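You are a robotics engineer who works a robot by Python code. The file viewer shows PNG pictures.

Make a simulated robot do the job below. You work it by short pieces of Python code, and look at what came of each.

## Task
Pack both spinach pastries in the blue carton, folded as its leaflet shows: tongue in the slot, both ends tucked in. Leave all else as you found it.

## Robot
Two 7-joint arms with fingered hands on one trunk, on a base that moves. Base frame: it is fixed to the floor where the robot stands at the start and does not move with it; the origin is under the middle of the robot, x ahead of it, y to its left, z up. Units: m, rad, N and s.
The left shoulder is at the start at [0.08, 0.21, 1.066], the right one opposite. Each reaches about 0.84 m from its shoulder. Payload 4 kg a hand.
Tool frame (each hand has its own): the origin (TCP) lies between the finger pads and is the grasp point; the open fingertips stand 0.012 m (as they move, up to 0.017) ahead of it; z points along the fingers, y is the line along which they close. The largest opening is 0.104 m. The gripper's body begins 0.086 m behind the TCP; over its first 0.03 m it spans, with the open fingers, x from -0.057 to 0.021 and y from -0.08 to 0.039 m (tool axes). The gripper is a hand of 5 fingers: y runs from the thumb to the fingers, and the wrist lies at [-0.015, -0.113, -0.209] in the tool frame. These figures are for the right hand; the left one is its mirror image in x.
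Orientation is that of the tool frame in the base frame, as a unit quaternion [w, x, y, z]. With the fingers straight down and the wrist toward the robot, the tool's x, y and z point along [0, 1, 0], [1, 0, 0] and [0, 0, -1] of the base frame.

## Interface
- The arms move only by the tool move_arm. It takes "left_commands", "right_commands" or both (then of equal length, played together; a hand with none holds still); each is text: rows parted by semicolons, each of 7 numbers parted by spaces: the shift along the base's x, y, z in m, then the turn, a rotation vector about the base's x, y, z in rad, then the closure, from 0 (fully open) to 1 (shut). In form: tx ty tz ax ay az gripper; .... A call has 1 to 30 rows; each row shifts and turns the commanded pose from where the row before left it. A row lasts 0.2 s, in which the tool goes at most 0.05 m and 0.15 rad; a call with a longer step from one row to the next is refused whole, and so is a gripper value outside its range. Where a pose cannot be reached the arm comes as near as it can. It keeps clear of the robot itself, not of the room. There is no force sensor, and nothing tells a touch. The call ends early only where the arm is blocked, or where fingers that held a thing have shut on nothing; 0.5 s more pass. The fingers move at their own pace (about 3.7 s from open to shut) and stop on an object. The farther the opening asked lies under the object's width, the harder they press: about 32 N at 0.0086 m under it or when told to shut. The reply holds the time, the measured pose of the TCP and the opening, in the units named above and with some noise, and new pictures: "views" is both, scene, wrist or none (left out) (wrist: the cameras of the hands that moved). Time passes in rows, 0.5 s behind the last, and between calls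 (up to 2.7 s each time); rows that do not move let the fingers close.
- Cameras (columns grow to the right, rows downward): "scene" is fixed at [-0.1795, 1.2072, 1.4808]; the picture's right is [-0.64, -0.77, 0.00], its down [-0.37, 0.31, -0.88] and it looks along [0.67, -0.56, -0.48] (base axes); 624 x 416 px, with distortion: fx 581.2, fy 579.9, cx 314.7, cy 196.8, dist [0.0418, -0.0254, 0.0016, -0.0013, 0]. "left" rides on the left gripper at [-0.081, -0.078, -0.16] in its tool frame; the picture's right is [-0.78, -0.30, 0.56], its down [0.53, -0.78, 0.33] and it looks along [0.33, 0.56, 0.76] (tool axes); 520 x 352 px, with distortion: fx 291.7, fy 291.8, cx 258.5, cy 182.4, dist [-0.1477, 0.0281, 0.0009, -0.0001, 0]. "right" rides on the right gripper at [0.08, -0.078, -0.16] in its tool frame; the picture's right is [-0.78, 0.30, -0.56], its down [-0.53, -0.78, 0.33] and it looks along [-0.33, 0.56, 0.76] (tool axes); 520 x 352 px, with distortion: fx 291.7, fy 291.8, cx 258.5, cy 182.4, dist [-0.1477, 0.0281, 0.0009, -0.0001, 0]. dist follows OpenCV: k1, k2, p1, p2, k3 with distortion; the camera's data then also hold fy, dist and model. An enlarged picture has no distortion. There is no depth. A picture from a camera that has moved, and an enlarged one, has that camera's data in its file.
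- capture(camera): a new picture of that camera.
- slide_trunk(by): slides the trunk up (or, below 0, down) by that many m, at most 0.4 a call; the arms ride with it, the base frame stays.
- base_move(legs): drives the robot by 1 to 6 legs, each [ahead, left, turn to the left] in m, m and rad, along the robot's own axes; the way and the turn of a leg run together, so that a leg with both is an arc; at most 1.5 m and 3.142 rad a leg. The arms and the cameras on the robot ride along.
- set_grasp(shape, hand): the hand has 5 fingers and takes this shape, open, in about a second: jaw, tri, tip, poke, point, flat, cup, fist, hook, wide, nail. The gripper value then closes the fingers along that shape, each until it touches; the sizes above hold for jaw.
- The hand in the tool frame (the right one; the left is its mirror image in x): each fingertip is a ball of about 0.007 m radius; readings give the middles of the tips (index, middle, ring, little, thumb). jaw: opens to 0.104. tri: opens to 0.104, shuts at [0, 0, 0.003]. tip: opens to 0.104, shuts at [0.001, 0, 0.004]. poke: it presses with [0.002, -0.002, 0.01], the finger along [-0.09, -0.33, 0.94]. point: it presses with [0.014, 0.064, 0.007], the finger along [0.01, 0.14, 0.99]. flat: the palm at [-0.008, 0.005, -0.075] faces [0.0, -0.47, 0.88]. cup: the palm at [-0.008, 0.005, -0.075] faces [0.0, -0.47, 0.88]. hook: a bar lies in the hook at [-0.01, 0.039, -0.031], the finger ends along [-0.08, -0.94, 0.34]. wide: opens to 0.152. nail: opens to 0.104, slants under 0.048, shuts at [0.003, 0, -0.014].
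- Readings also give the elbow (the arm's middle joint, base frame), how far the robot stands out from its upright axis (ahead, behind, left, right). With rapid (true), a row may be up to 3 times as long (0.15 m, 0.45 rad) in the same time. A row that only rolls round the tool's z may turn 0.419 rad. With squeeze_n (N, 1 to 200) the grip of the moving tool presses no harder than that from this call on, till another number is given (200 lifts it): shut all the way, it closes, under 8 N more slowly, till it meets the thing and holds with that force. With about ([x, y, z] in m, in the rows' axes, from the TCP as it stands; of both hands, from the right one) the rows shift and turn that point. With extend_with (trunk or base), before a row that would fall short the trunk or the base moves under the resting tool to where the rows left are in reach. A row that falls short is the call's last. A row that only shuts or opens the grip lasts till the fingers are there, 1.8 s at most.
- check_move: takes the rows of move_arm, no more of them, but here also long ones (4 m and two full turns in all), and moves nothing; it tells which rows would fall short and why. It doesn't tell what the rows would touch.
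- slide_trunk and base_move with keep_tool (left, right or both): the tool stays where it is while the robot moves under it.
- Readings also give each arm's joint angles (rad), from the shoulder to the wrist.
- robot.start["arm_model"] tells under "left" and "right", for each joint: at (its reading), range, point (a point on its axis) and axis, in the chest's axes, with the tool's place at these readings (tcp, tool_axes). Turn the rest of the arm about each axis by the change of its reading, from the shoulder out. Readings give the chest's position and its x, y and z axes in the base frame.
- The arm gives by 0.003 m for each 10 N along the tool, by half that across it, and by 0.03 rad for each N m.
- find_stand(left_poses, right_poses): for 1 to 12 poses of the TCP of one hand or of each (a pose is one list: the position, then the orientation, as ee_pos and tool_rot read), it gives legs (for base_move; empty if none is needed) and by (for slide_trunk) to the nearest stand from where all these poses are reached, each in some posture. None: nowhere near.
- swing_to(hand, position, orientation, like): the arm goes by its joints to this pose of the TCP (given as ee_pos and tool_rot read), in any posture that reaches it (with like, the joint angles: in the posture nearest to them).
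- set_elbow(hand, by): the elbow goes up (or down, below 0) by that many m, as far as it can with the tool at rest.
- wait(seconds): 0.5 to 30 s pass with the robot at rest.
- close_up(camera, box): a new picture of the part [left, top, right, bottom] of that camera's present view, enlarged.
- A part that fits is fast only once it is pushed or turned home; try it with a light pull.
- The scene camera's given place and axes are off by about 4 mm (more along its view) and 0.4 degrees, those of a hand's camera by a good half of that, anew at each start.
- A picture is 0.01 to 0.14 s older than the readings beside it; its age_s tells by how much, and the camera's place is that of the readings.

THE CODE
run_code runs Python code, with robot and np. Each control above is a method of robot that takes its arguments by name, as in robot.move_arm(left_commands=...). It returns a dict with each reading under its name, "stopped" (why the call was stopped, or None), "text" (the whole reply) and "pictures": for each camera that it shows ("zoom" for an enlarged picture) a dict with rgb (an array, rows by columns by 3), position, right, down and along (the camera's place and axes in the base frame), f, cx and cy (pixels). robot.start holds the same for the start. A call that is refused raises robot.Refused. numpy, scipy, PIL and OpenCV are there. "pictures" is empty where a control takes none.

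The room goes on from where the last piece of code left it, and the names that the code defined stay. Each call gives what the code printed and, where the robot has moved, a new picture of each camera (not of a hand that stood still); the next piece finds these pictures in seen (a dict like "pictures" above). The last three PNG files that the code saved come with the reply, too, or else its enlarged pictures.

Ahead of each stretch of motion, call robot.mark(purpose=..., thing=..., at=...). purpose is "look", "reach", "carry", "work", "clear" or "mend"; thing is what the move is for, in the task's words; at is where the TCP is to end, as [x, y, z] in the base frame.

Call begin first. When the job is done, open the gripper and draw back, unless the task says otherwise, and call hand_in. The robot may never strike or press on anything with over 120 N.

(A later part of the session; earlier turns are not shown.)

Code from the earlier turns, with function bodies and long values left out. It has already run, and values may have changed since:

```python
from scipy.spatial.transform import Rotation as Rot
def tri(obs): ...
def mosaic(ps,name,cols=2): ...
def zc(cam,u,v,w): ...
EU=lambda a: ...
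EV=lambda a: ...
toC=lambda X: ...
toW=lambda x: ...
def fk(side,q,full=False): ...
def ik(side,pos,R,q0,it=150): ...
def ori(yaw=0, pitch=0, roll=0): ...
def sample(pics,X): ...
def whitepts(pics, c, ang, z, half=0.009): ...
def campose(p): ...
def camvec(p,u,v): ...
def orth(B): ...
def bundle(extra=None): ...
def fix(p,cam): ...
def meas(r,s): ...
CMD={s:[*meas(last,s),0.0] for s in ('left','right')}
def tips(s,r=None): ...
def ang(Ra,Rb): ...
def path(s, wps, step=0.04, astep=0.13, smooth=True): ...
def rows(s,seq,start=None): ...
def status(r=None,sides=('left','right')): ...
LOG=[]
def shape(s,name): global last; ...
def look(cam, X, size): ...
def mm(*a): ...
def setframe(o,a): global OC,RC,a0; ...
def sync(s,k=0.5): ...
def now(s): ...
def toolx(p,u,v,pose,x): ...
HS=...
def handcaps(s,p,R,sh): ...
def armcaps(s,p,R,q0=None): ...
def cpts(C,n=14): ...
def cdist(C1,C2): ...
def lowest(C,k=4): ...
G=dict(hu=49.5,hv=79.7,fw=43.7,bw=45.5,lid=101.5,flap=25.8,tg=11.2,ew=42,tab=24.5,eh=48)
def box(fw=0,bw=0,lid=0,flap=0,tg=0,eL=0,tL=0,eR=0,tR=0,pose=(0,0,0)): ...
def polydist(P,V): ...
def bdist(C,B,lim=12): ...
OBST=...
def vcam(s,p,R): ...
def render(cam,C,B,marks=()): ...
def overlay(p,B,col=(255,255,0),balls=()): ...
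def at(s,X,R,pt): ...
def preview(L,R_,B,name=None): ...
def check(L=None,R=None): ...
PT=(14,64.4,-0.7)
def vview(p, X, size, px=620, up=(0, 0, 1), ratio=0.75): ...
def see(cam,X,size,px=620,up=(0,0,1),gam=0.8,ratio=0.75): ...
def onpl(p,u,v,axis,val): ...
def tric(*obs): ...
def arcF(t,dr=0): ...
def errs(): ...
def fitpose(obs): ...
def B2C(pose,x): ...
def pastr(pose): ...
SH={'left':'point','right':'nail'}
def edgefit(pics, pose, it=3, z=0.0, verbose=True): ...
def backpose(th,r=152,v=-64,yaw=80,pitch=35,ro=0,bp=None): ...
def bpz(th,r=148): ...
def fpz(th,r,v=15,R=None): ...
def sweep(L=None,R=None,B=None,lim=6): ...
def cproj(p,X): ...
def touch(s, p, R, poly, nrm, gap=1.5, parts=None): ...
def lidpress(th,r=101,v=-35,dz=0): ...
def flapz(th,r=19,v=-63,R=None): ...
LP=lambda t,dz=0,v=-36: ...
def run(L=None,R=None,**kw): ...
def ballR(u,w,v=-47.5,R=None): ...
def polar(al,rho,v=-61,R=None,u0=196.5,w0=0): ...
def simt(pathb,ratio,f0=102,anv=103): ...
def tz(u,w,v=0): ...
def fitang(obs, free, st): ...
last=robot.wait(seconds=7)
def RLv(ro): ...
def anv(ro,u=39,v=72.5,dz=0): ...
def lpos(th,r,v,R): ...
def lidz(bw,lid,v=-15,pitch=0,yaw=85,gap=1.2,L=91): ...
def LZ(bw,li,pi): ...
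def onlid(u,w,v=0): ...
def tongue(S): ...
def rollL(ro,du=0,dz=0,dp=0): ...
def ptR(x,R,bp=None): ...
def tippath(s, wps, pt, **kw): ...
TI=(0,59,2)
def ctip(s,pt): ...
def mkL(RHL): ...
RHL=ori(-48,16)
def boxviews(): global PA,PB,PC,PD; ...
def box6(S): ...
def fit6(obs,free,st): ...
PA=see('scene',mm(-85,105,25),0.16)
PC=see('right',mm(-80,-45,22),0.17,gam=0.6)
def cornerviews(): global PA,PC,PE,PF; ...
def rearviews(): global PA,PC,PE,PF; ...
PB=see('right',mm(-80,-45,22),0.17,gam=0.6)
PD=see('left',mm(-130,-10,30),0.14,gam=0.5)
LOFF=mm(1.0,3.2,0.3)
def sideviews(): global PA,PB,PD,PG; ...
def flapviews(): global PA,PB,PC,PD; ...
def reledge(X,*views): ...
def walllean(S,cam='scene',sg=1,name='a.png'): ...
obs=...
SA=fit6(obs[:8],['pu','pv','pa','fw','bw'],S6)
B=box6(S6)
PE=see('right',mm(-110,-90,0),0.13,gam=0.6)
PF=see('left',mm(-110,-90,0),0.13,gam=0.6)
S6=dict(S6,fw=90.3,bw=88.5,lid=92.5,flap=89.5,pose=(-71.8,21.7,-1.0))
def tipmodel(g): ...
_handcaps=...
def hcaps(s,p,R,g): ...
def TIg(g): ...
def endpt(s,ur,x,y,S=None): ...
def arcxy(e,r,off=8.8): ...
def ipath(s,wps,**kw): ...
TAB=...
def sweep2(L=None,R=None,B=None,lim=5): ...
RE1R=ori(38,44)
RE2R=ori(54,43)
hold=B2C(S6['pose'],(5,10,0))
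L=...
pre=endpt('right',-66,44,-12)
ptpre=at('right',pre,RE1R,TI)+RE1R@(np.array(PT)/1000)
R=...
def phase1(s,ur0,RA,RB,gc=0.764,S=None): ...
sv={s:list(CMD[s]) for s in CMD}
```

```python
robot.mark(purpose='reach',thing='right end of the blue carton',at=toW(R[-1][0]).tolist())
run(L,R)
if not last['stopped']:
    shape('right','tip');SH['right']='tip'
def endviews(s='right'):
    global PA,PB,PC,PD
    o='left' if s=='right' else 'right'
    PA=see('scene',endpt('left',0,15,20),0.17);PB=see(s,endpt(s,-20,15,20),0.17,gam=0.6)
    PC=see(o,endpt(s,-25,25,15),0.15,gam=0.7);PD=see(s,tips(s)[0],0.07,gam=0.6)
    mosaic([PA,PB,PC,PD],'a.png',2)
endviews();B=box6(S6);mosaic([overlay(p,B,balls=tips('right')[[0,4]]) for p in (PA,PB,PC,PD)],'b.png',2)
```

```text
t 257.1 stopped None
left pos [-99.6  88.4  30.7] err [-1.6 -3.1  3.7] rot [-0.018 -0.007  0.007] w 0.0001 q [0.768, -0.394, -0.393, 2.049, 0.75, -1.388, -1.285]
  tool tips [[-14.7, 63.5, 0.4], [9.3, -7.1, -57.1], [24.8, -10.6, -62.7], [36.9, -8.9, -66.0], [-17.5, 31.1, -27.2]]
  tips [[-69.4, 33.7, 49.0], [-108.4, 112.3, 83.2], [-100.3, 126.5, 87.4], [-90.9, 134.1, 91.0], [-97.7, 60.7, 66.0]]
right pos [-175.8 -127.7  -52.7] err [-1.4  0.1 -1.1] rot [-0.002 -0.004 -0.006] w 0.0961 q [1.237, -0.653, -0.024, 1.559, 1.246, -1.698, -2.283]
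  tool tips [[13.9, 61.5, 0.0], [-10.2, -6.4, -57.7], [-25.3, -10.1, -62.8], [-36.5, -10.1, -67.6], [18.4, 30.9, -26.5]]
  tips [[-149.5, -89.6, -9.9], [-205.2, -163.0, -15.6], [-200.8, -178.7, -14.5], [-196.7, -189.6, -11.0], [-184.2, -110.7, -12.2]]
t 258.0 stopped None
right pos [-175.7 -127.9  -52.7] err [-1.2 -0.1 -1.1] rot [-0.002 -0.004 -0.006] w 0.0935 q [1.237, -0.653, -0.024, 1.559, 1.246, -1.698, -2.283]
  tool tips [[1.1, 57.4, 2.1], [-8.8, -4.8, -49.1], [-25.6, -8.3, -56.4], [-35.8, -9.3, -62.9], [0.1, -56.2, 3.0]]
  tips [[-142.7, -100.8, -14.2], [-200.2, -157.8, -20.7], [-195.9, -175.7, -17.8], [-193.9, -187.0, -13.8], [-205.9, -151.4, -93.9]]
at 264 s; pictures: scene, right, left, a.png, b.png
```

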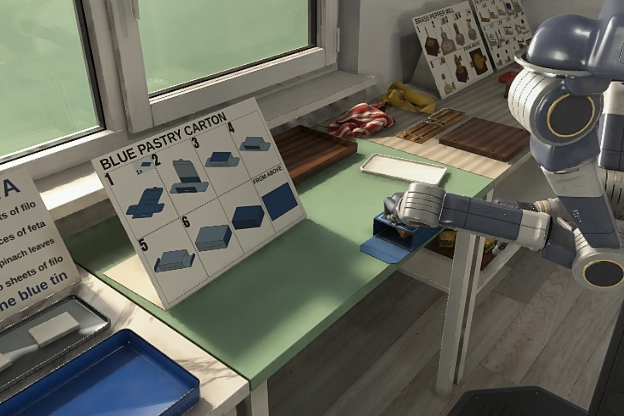

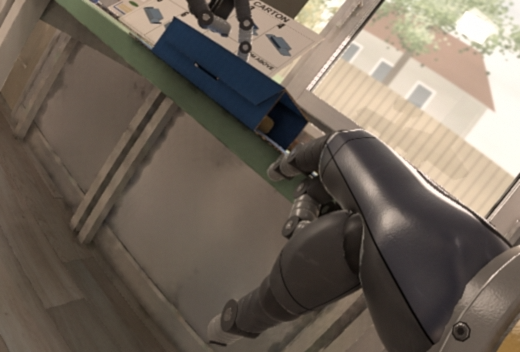

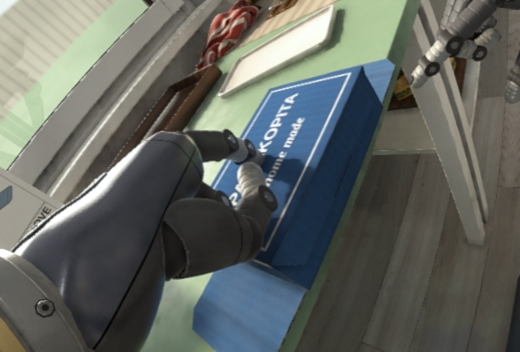

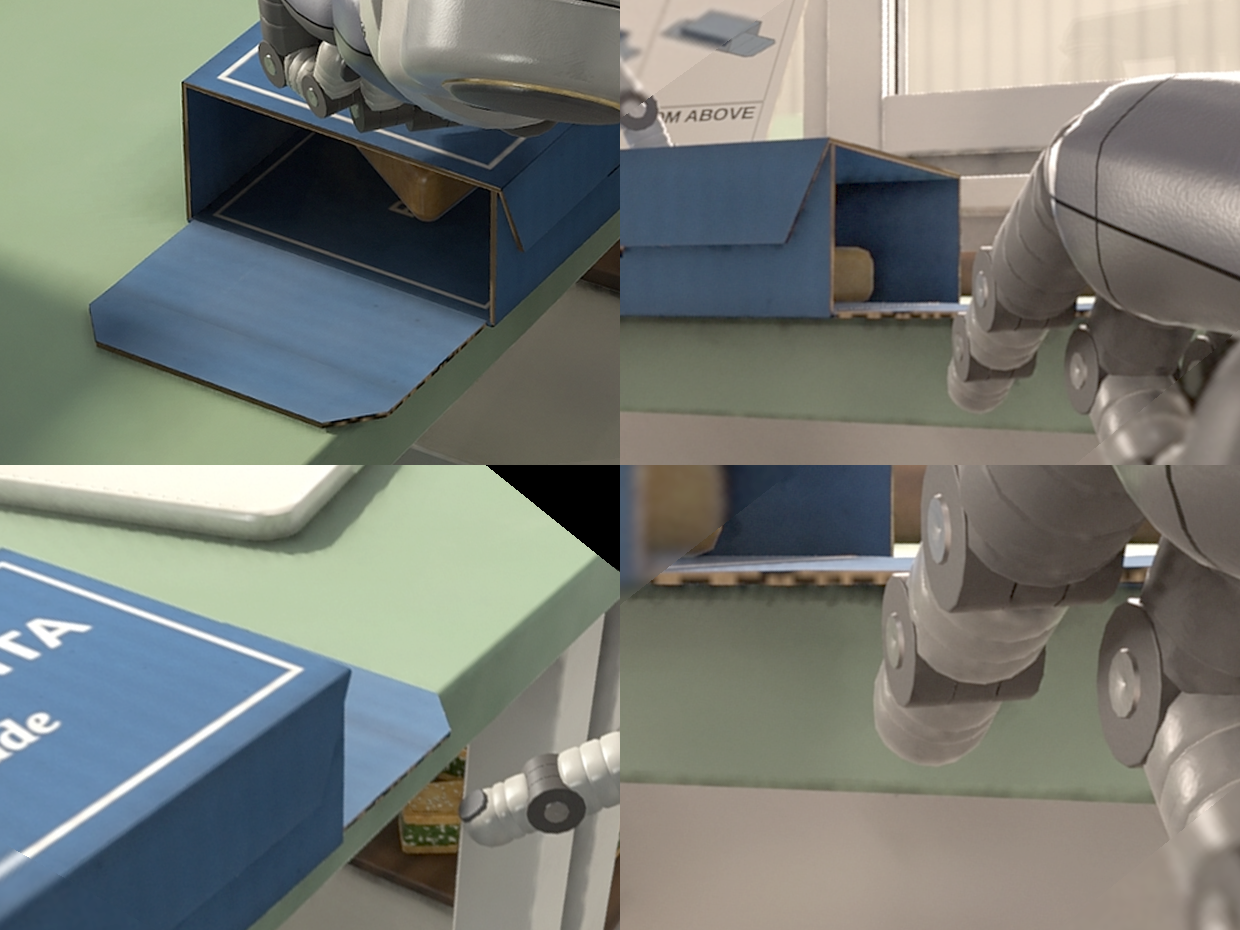

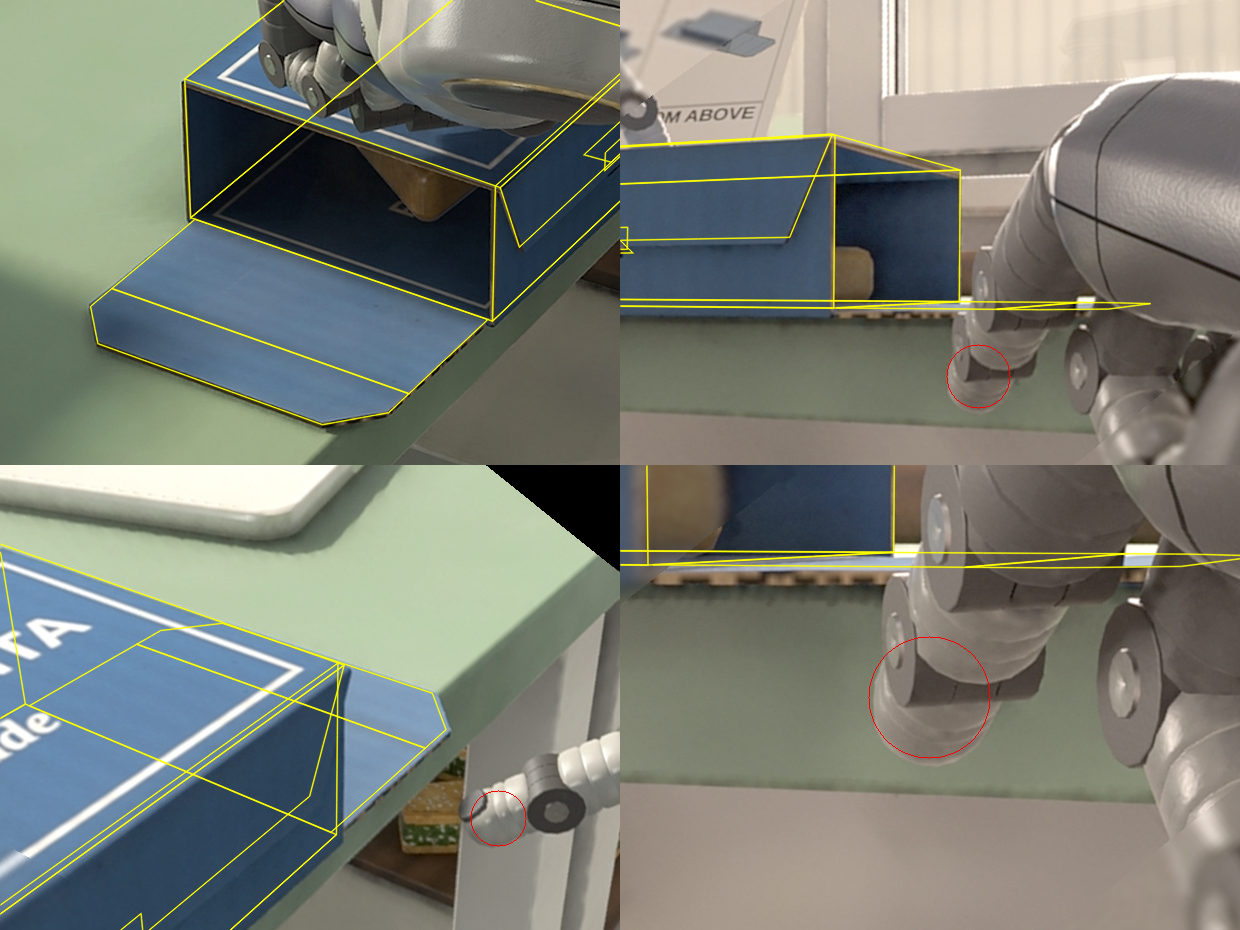

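```python
P=lambda ur,xy: endpt('right',ur,*xy)
w=[(P(-45,(43,-13)),None,0,3),(P(-45,arcxy(15,43)),None,0,2),(P(-44,arcxy(30,44)),None,0,2),(P(-41,arcxy(45,46)),None,0,2),(P(-33,arcxy(57,51)),None,0,2),(P(-23,arcxy(66,56)),None,0,3)]
R=ipath('right',w);es=[0,0,0,7,15,22,30,37,45,51,57,60,63,66]
sweep2(None,R,lambda i:box6(dict(S6,eR=es[i])),lim=2)
if check(None,R):
    robot.mark(purpose='work',thing='right end of the blue carton',at=toW(R[-1][0]).tolist())
    run(None,R,squeeze_n=20)
    endviews();B=box6(dict(S6,eR=66));mosaic([overlay(p,B,balls=tips('right')[[0,4]]) for p in (PA,PB,PC,PD)],'a.png',2)
```

```text
2 {'tR': (1.5, 'r_idx2'), 'face': (1.6, 'r_idx2')}
3 {'tR': (1.4, 'r_idx2'), 'face': (1.6, 'r_idx2')}
4 {'eR': (0.8, 'r_idx2'), 'tR': (-0.8, 'r_idx2')}
5 {'eR': (0.8, 'r_idx2'), 'tR': (-0.9, 'r_idx2')}
6 {'eR': (1.7, 'r_idx2'), 'tR': (0.2, 'r_idx2')}
7 {'eR': (1.5, 'r_idx2'), 'tR': (0.2, 'r_idx2')}
8 {'tR': (1.5, 'r_idx2')}
9 {'tR': (0.9, 'r_idx2')}
10 {'tR': (1.5, 'r_idx2')}
11 {'tR': (0.8, 'r_idx2')}
12 {'tR': (0.8, 'r_idx2')}
13 {'tR': (1.5, 'r_idx2')}
min LR (113.6, 'l_idx2', 'r_idx2', 13)
every row is in reach
t 269.2 stopped None
right pos [-134.3 -115.3    7.5] err [-3.   0.1 -0.5] rot [-0.004 -0.001 -0.005] w 0.1039 q [1.269, -0.735, -0.195, 1.794, 1.218, -1.613, -2.089]
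  tool tips [[0.9, 62.0, 1.1], [-8.9, -4.2, -47.6], [-25.2, -7.1, -56.0], [-37.2, -7.6, -62.4], [0.6, -58.6, 1.5]]
  tips [[-99.0, -86.6, 49.8], [-157.4, -144.3, 38.9], [-153.7, -162.0, 43.0], [-150.2, -174.4, 47.3], [-167.1, -140.1, -34.2]]
at 269 s; pictures: scene, right, left, a.png
```

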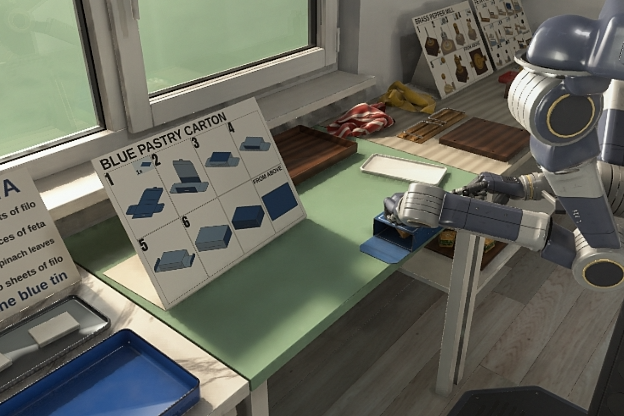

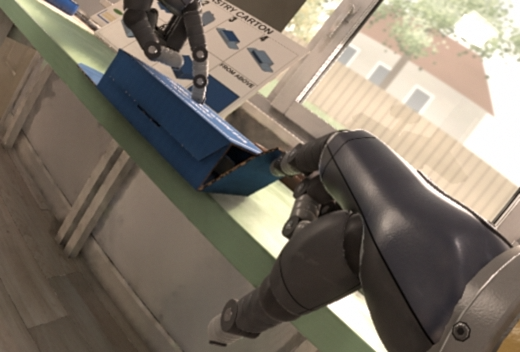

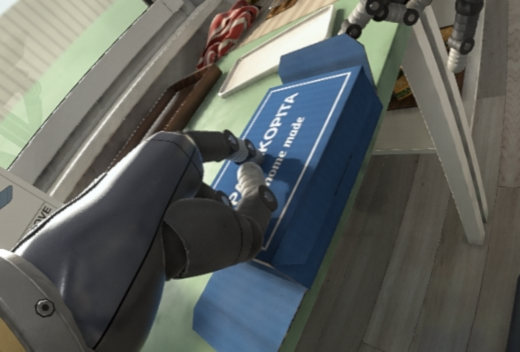

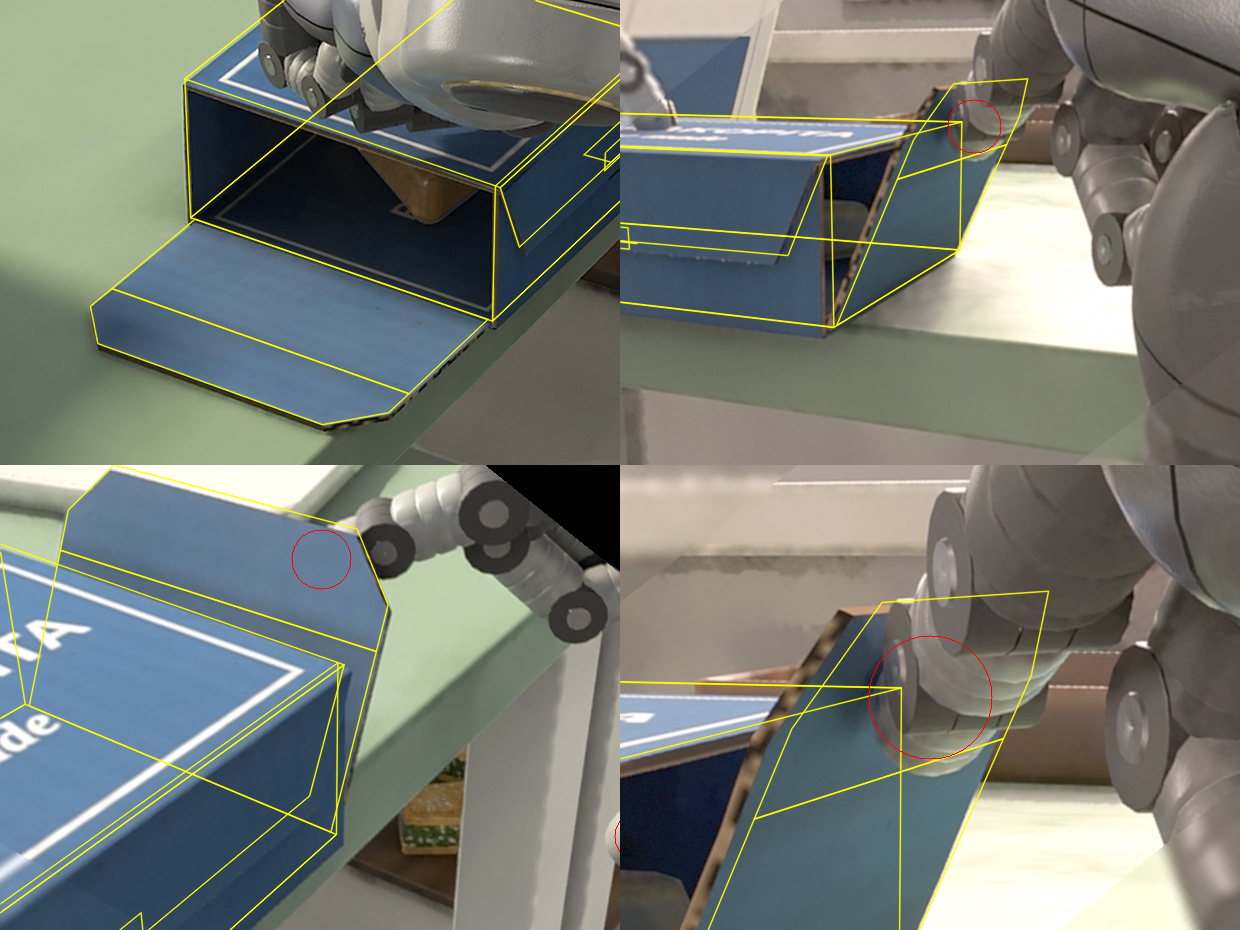

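```python
w=[(P(-22,arcxy(73,59)),RE2R,0.47,9),(P(-10,arcxy(82,59)),None,0.764,6),(P(-5,(8.8,59)),None,None,2),(P(-5,(-2.5,60)),None,None,3),(P(-5,(-0.5,57)),None,None,2)]
R=ipath('right',w);es=list(np.linspace(67,73,9))+list(np.linspace(74.5,82,6))+[86,90,88,85,80,76,72];ts=[0]*17+[15,35,60,70,80]
sweep2(None,R,lambda i:box6(dict(S6,eR=es[i],tR=ts[i])),lim=2)
print(min(bdist(hcaps('right',*x),TAB,100)['top'] for x in R))
if check(None,R):
    robot.mark(purpose='work',thing='tab of the right end',at=toW(R[-1][0]).tolist())
    run(None,R)
def tuckviews(s='right',S=None):
    global PA,PB,PC,PD
    o='left' if s=='right' else 'right'
    PA=see('scene',endpt(s,0,15,35),0.15);PB=see(s,endpt(s,-20,10,30),0.13,gam=0.6)
    PC=see(o,endpt(s,0,10,42),0.14,gam=0.7);PD=see(s,endpt(s,-25,10,42),0.06,gam=0.6)
    mosaic([PA,PB,PC,PD],'a.png',2)
    if S: B=box6(S);mosaic([overlay(p,B,balls=tips(s)[[0,4]]) for p in (PA,PB,PC,PD)],'b.png',2)
def rel(s,X,S=None):
    po=(S or S6)['pose'];q=Rot.from_euler('z',-po[2],degrees=True).apply(np.array(X)-mm(po[0],po[1],0))*1000
    return np.round([q[0],(1 if s=='left' else -1)*q[1]-79.7,q[2]],1)
tuckviews('right',dict(S6,eR=72,tR=80));print([rel('right',x) for x in tips('right')[[0,4]]])
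```

```text
4 {'tR': (1.7, 'r_idx2')}
5 {'tR': (1.4, 'r_idx2')}
6 {'tR': (1.2, 'r_idx2')}
7 {'tR': (1.0, 'r_idx2')}
8 {'tR': (0.9, 'r_idx2')}
9 {'tR': (1.7, 'r_idx2')}
14 {'tR': (1.5, 'r_idx2')}
15 {'tR': (1.9, 'r_idx2')}
16 {'tR': (1.5, 'r_idx2')}
17 {'tR': (-0.8, 'r_idx2')}
18 {'tR': (-1.8, 'r_idx2')}
19 {'tR': (0.7, 'r_idx2')}
20 {'tR': (0.9, 'r_idx2')}
21 {'tR': (1.4, 'r_idx2')}
min LR (78.9, 'l_idx2', 'r_idx2', 19)
(9.4, 'r_th2')
every row is in reach
t 274.1 stopped None
right pos [-87.9 -72.7  48.5] err [-0.7 -1.1  1.8] rot [ 0.006 -0.003 -0.011] w 0.0262 q [1.201, -0.552, -0.539, 1.831, 1.124, -1.56, -1.791]
  tool tips [[-0.1, 22.4, 4.1], [-8.0, -2.4, -46.9], [-24.6, -6.4, -55.3], [-36.3, -8.8, -62.1], [0.0, -19.5, 3.3]]
  tips [[-76.5, -57.4, 60.9], [-101.7, -104.7, 81.0], [-93.6, -121.6, 84.3], [-88.0, -133.7, 87.6], [-95.1, -82.3, 32.7]]
[array([-3.3, -0.5, 60.9]), array([-21.4,  24.6,  32.7])]
at 274 s; pictures: scene, right, left, a.png, b.png
```

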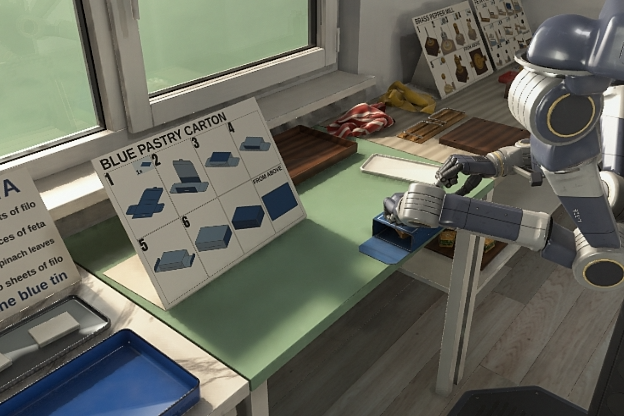

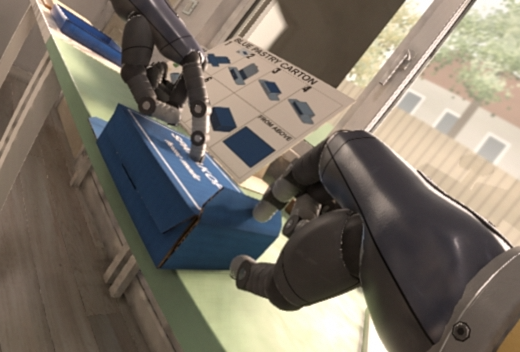

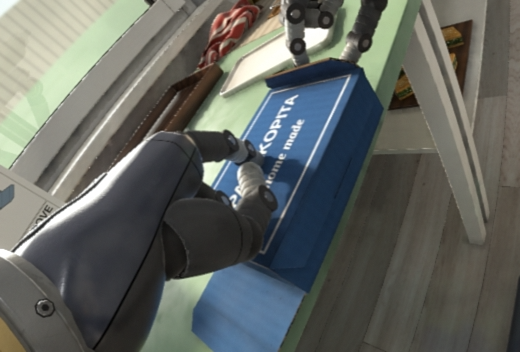

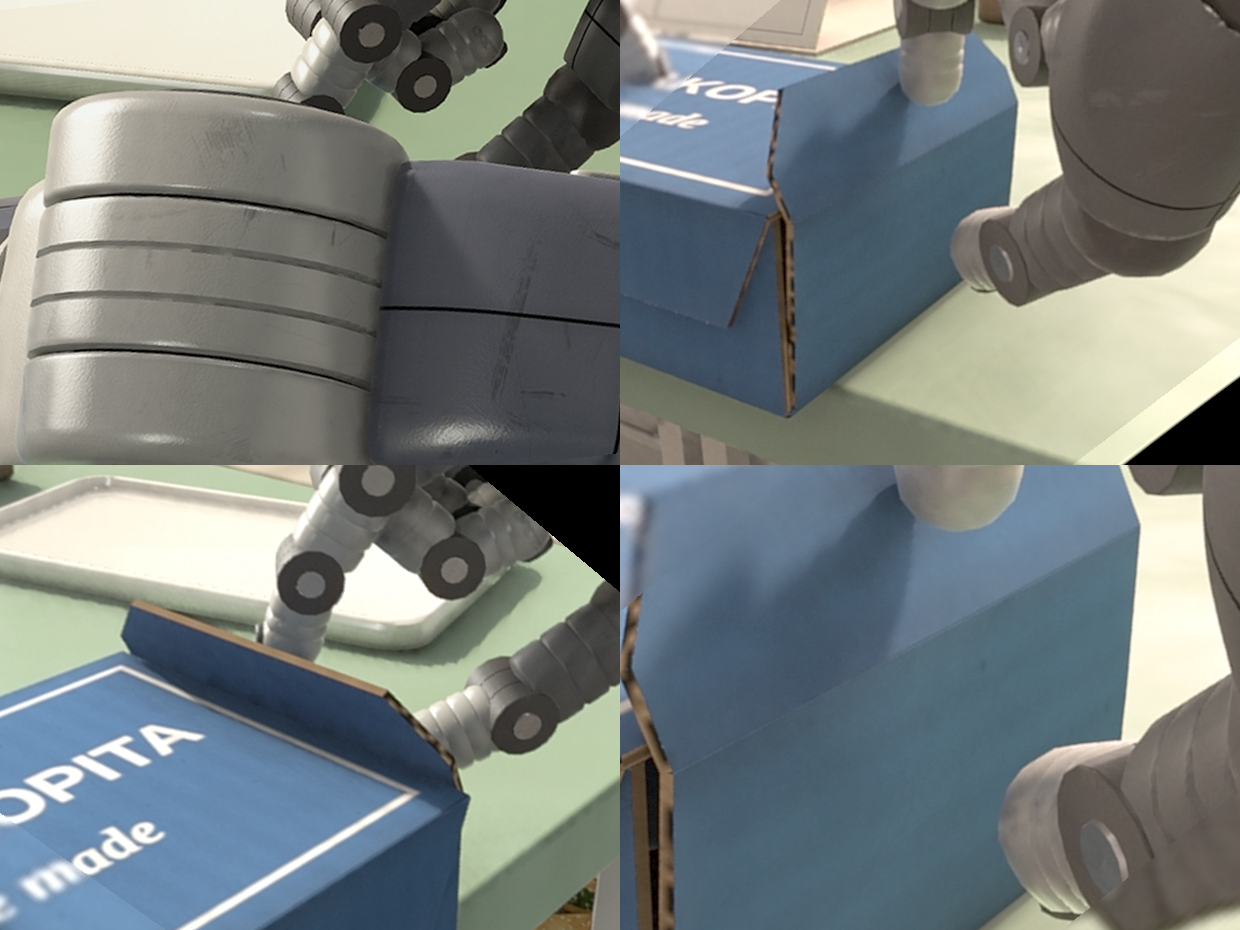

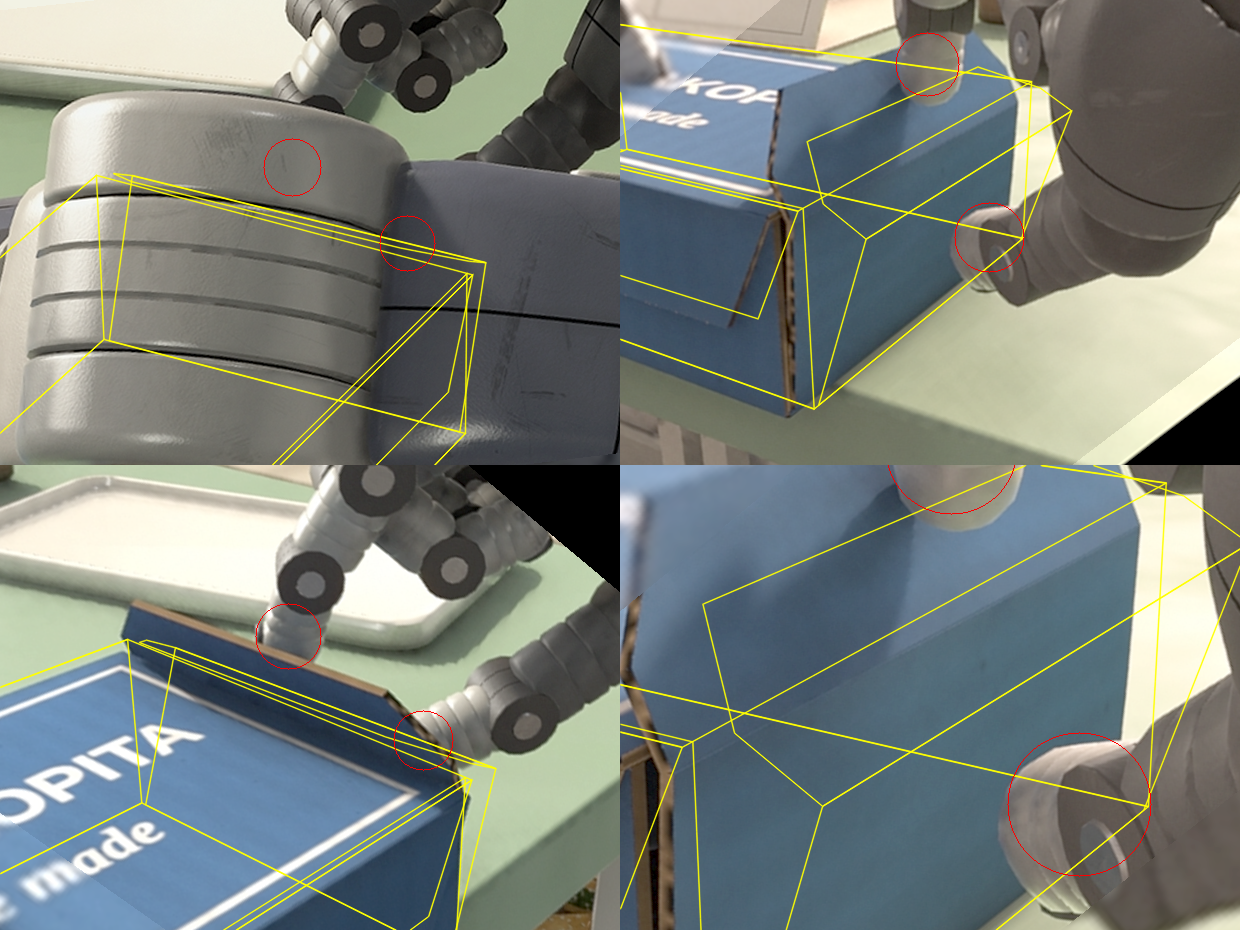

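```python
if '_box' not in globals(): _box=box
def box(**S):
    B=_box(**S);po=S.get('pose',(0,0,0));Rz=Rot.from_euler('z',po[2],degrees=True).as_matrix()
    if OUTER:
        for sg,n in ((1,'L'),(-1,'R')):
            a=np.radians(S.get('e'+n,0)+S.get('t'+n,0));B['ot'+n]=B['t'+n]+Rz@mm(0,sg*1.8*np.sin(a),-1.8*np.cos(a))
            a=np.radians(S.get('e'+n,0));B['oe'+n]=B['e'+n]+Rz@mm(0,sg*1.8*np.sin(a),-1.8*np.cos(a))
        B['olid']=B['lid']+mm(0,0,1.8)
    return B
OUTER=True
oR=[(PB,'tR',0,167,221),(PB,'tR',1,149,175),(PB,'tR',2,158,92),(PB,'eR',0,166,409),(PB,'otR',5,397,100),(PB,'otR',4,386,68),(PB,'otR',3,352,33)]
oL=[(PC,'tR',3,132,142),(PC,'tR',4,122,171),(PC,'tR',2,385,232),(PC,'tR',1,455,305)]
S_r=fit6(oR,['pu','pv','pa','dz','eR','tR'],dict(S6,eR=88,tR=35))
S_l=fit6(oL,['pu','pv','pa','tR'],dict(S_r))
S_b=fit6(oR+oL,['pu','pv','pa','dz','eR','tR'],dict(S_r))
OUTER=False
PA=see('scene',endpt('left',0,15,20),0.17)
print([rel('right',x,S_r) for x in tips('right')[[0,4]]]);errs()
mosaic([PA,overlay(PA,box6(S6)),overlay(PB,box6(S_r)),overlay(PC,box6(S_r))],'a.png',2)
```

```text
{'pu': -69.5, 'pv': 29.5, 'pa': -2.1, 'dz': -3.7, 'eR': 85.6, 'tR': 28.2} res mm [0.0, 1.2, -0.6, -0.1, 0.5, -0.4, 0.3, -0.7, 0.6, 1.3, 0.2, 0.2, -1.1, -1.6]
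{'pu': -73.1, 'pv': 25.4, 'pa': -0.9, 'tR': 28.1} res mm [0.5, 0.2, -0.0, 0.8, 0.3, 0.2, -0.7, -0.7]
{'pu': -73.9, 'pv': 28.0, 'pa': -1.3, 'dz': -2.1, 'eR': 84.4, 'tR': 30.3} res mm [0.4, 1.6, -0.5, 0.1, 0.2, -0.6, -0.2, 0.5, 0.9, 0.9, 0.3, -0.3, -1.1, -2.1, 0.1, -0.2, -0.2, 0.4, 0.0, 0.2, -0.6, -0.6]
[array([-3.8,  7.5, 60.9]), array([-21.5,  32.9,  32.7])]
errL [-1.4313 -4.0999  3.7306] errR [-0.0959 -0.7023  0.1145]
at 274 s; pictures: a.png
```

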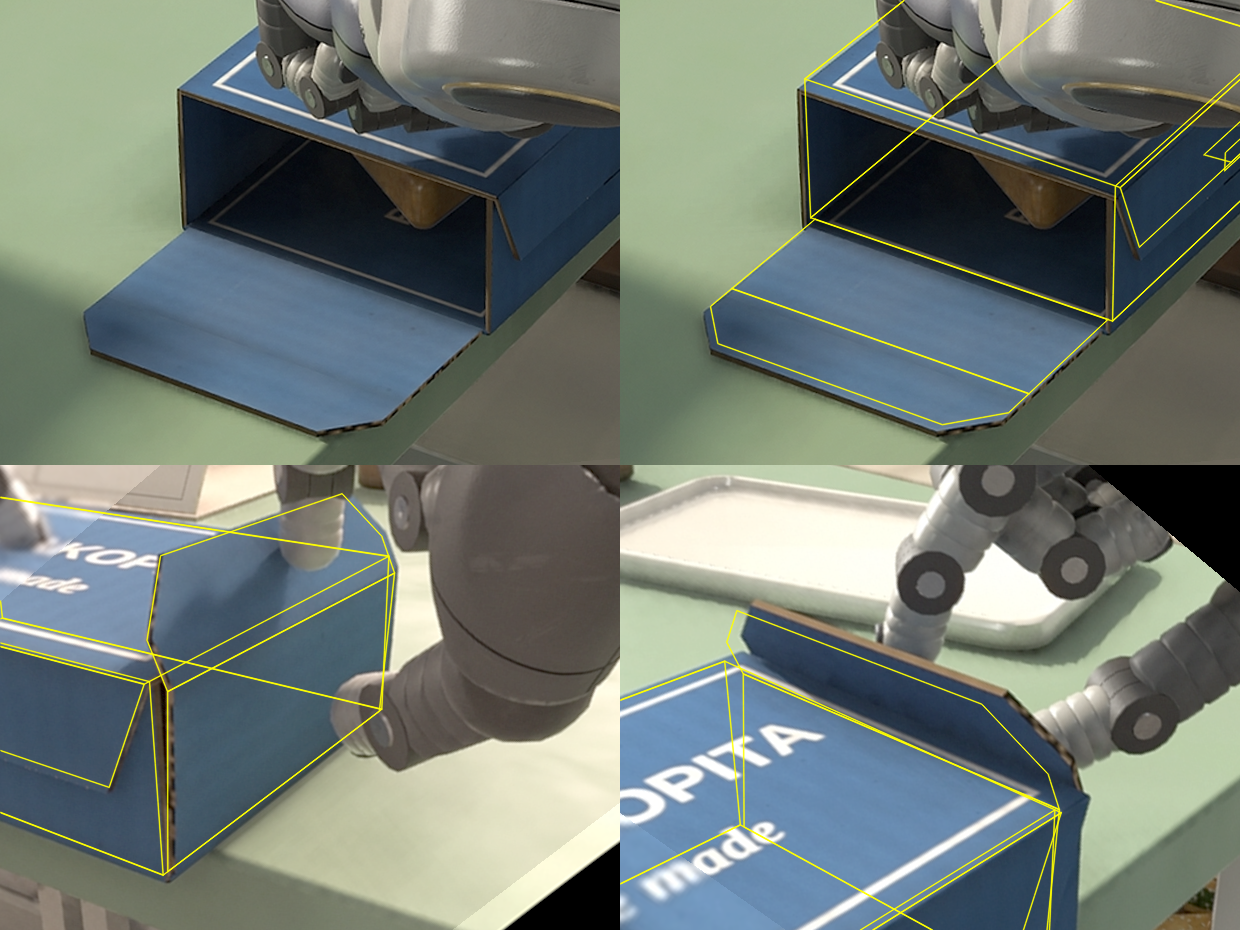

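```python
for r,c in LOG[-4:]:
    p,R_=meas(r,'left');print(r['clock'],np.round(np.array(r['left_fingertips'][0])*1000,1),np.round(tips('left',r)[0]*1000,1),np.round((p-c['left'][0])*1000,1),np.round(Rot.from_matrix(R_@c['left'][1].T).as_rotvec(),3))
for s in CMD:
    E=[];Q=[]
    for k in range(6):
        p,R_=now(s);E.append(p-CMD[s][0]);Q.append(Rot.from_matrix(R_@CMD[s][1].T).as_rotvec())
    print(s,np.round(np.mean(E,0)*1000,1),np.round(np.std(E,0)*1000,1),np.round(np.mean(Q,0),4))
X=tips('right')[0]
P1=see('right',X,0.05,gam=0.6);P2=see('left',X,0.05,gam=0.7);P3=see('right',tips('left')[0],0.05,gam=0.6);P4=see('left',tips('left')[0],0.05,gam=0.6)
mosaic([overlay(p,{},balls=[x]) for p,x in ((P1,X),(P2,X),(P3,tips('left')[0]),(P4,tips('left')[0]))],'a.png',2)
```

```text
251.1 [-11.9  65.3  -0.6] [-142.5  -42.4   53.4] [-2.3 -3.1  0.5] [ 0.004  0.001 -0.003]
257.1 [-14.7  63.5   0.4] [-69.4  33.7  49. ] [-1.6 -3.1  3.7] [-0.018 -0.007  0.007]
269.2 [-13.5  63.1  -0.8] [-69.1  34.5  51.7] [-1.6 -3.6  5.2] [-0.019 -0.008  0.004]
274.1 [-12.7  60.5  -0.2] [-69.   36.7  50.8] [-0.6 -3.7  5.6] [-0.019 -0.01   0.007]
left [-1.4 -4.1  3.7] [0. 0. 0.] [-0.0203 -0.0097  0.0069]
right [-0.1 -0.7  0.1] [0. 0. 0.] [ 0.0078 -0.0049 -0.0095]
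at 274 s; pictures: a.png
```

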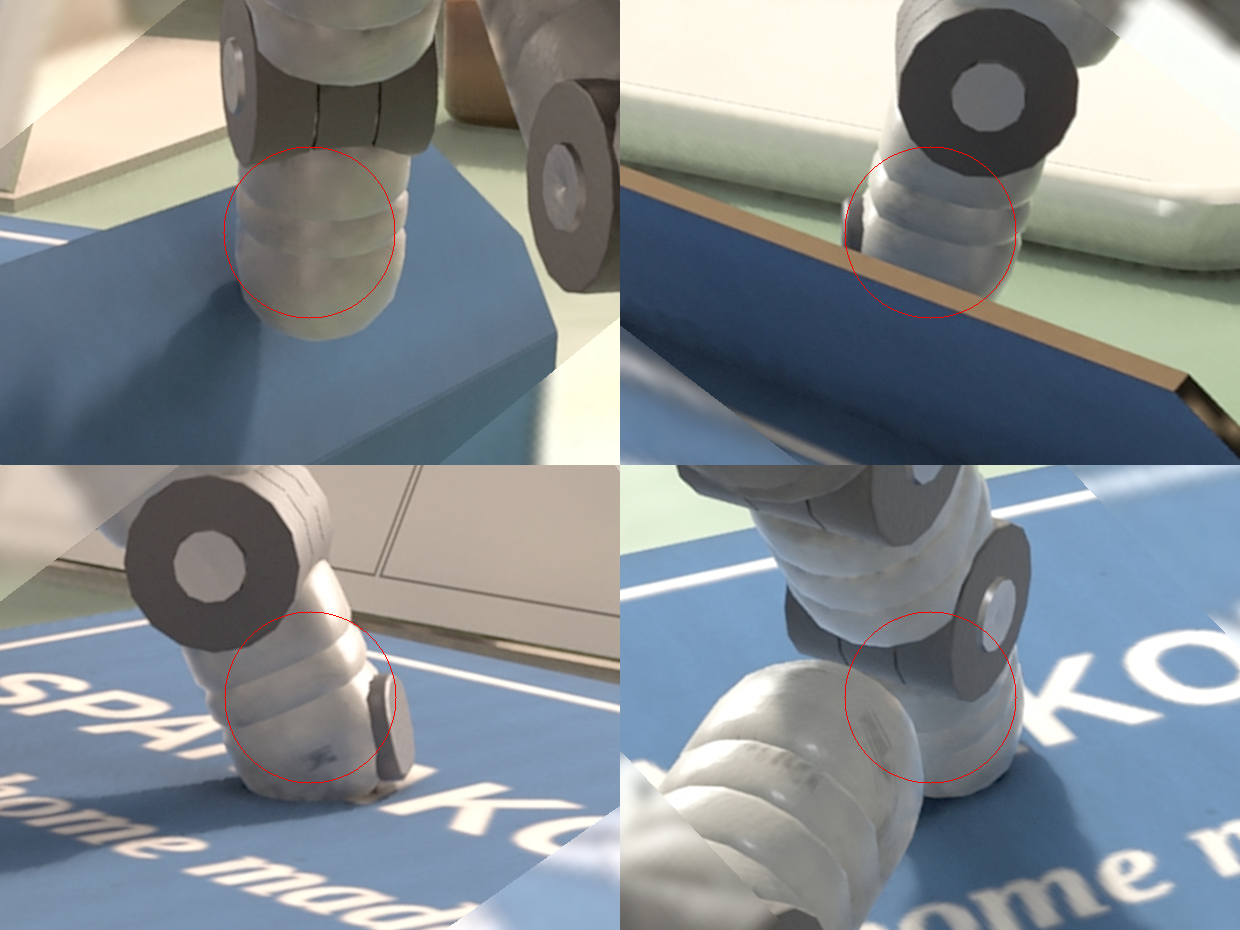

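```python
def dend(s,dx,dy,du=0): return Rot.from_euler('z',S6['pose'][2],degrees=True).apply(mm(du,(1 if s=='left' else -1)*dx,dy))
def relpath(s,steps):
    # steps: (dx,dy,grip,rows) of the index tip, counted from where it is now
    t0=ctip(s,TIg(CMD[s][2]));return ipath(s,[(t0+dend(s,a,b),None,g,n) for a,b,g,n in steps])
S6=dict(S6,pose=(-71.8,25.0,-1.0))
L=path('left',[(CMD['left'][0]+mm(0,0,-3),None,None,2)])
R=relpath('right',[(-1,1.2,None,2),(-12,4.5,None,5)])
robot.mark(purpose='work',thing='tab of the right end',at=toW(R[-1][0]).tolist())
run(L,R)
def tuckviews(s='right',S=None):
    global PA,PB,PC,PD
    o='left' if s=='right' else 'right'
    PA=see('scene',endpt('left',0,15,30),0.16);PB=see(s,endpt(s,-20,8,33),0.13,gam=0.6)
    PC=see(o,endpt(s,0,5,45),0.14,gam=0.7);PD=see(s,endpt(s,-22,0,50),0.065,gam=0.6)
    mosaic([overlay(PA,{'b':box6(S6)['tL']}) if s=='right' else PA,PB,PC,PD],'a.png',2)
    if S: B=box6(S);mosaic([overlay(p,B,balls=tips(s)[[0,4]]) for p in (PA,PB,PC,PD)],'b.png',2)
    print([rel(s,x) for x in tips(s)[[0,4]]]);errs()
tuckviews()
```

```text
t 276.0 stopped None
left pos [-98.7  89.7  31.3] err [-0.7 -1.9  7.3] rot [-0.026 -0.015  0.01 ] w 0.0961 q [0.771, -0.398, -0.379, 2.046, 0.771, -1.389, -1.304]
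  tool tips [[-14.5, 62.8, -0.2], [9.3, -7.1, -57.1], [24.8, -10.6, -62.7], [36.9, -8.9, -66.0], [-17.5, 31.1, -27.2]]
  tips [[-68.9, 35.9, 50.7], [-107.9, 114.0, 83.5], [-99.9, 128.2, 87.7], [-90.5, 135.9, 91.3], [-97.0, 62.3, 66.8]]
right pos [-86.6 -65.1  52.4] err [ 0.4 -5.5  1.2] rot [ 0.001 -0.004 -0.014] w 0.0237 q [1.208, -0.583, -0.562, 1.854, 1.096, -1.545, -1.789]
  tool tips [[1.0, 14.6, 1.7], [-8.0, -2.4, -46.9], [-24.6, -6.4, -55.3], [-36.3, -8.8, -62.1], [0.0, -19.5, 3.3]]
  tips [[-80.4, -55.1, 61.2], [-100.6, -97.0, 85.0], [-92.5, -113.8, 88.4], [-87.0, -126.0, 91.8], [-93.8, -74.7, 36.7]]
[array([-7.2,  0.5, 61.2]), array([-20.2,  20.4,  36.7])]
errL [-1.3184 -3.4443  6.5072] errR [ 0.1478 -5.4938  1.3975]
at 276 s; pictures: scene, right, a.png
```

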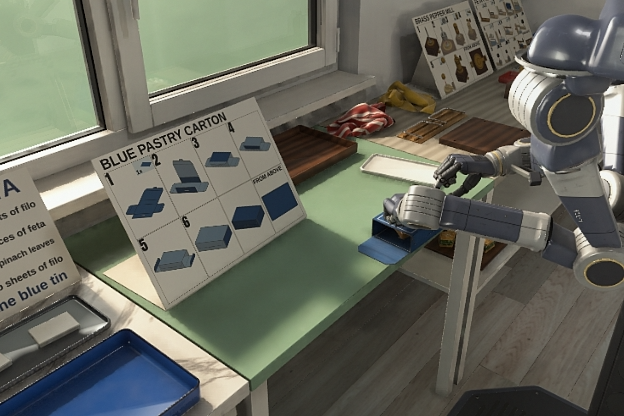

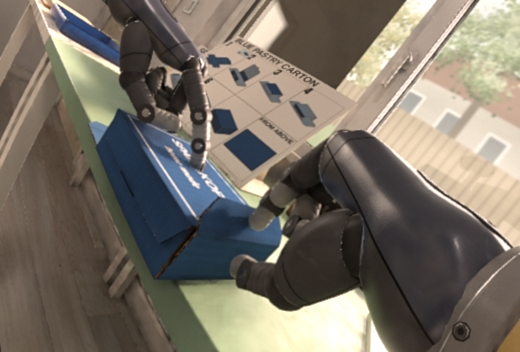

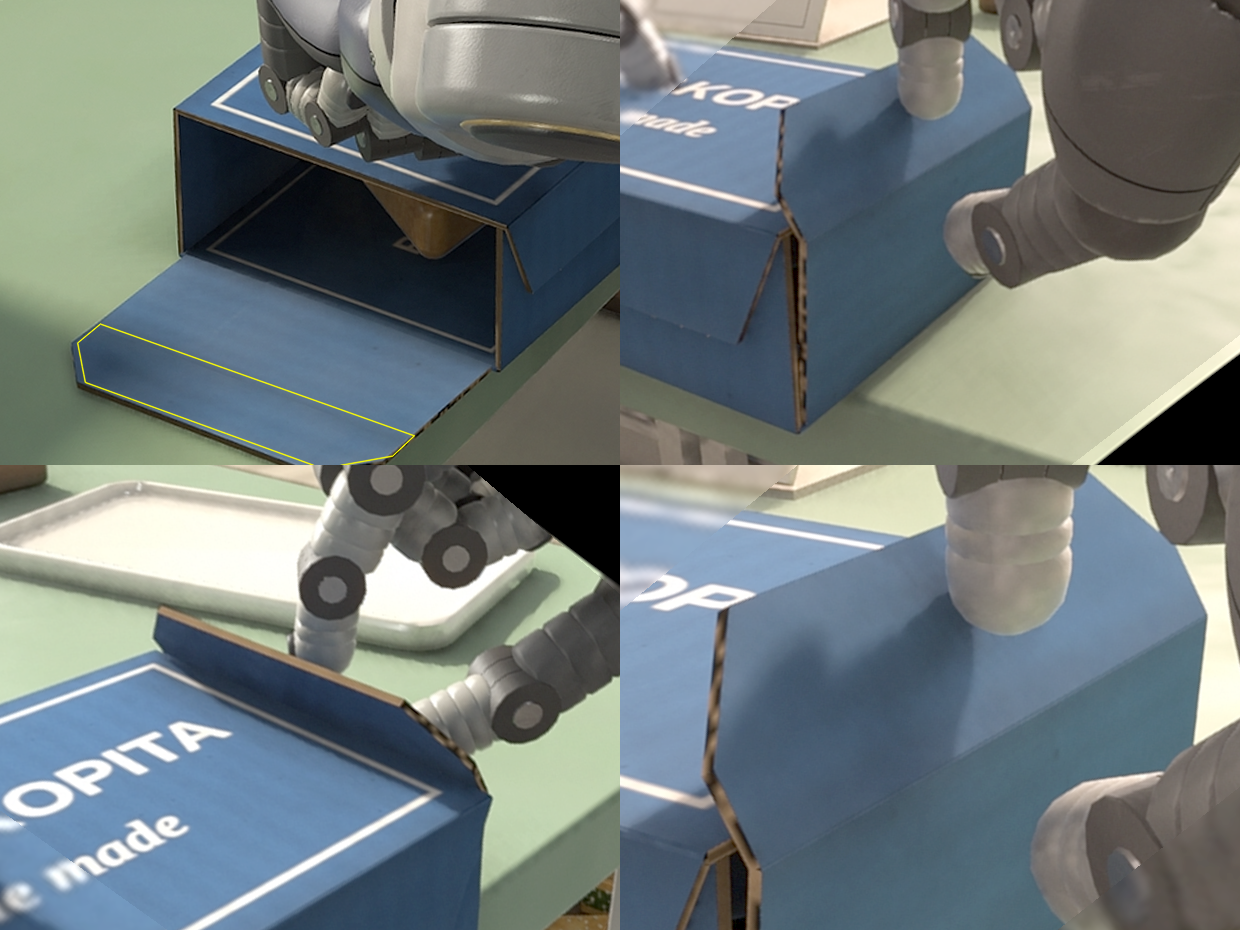

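```python
S6=dict(S6,pose=(-71.3,26.3,-1.0))
R=relpath('right',[(3,-8,None,3),(7,-11,None,3)])
robot.mark(purpose='work',thing='tab of the right end',at=toW(R[-1][0]).tolist())
run(None,R)
tuckviews()
```

```text
t 277.8 stopped None
right pos [-89.2 -68.9  45.3] err [-2.  -2.3  5.1] rot [ 0.012 -0.01  -0.006] w 0.0256 q [1.21, -0.557, -0.545, 1.812, 1.124, -1.559, -1.812]
  tool tips [[-0.5, 25.5, 5.1], [-8.0, -2.4, -46.9], [-24.6, -6.4, -55.3], [-36.3, -8.8, -62.1], [0.0, -19.5, 3.3]]
  tips [[-75.8, -51.6, 59.3], [-103.0, -101.2, 77.5], [-94.8, -118.1, 80.8], [-89.2, -130.2, 84.0], [-96.1, -78.4, 29.4]]
[array([-3.1, -1.8, 59.3]), array([-23. ,  25.4,  29.4])]
errL [-1.5998 -0.9989  6.0345] errR [-0.1061 -2.0786  3.9978]
at 278 s; pictures: scene, right, left, a.png
```

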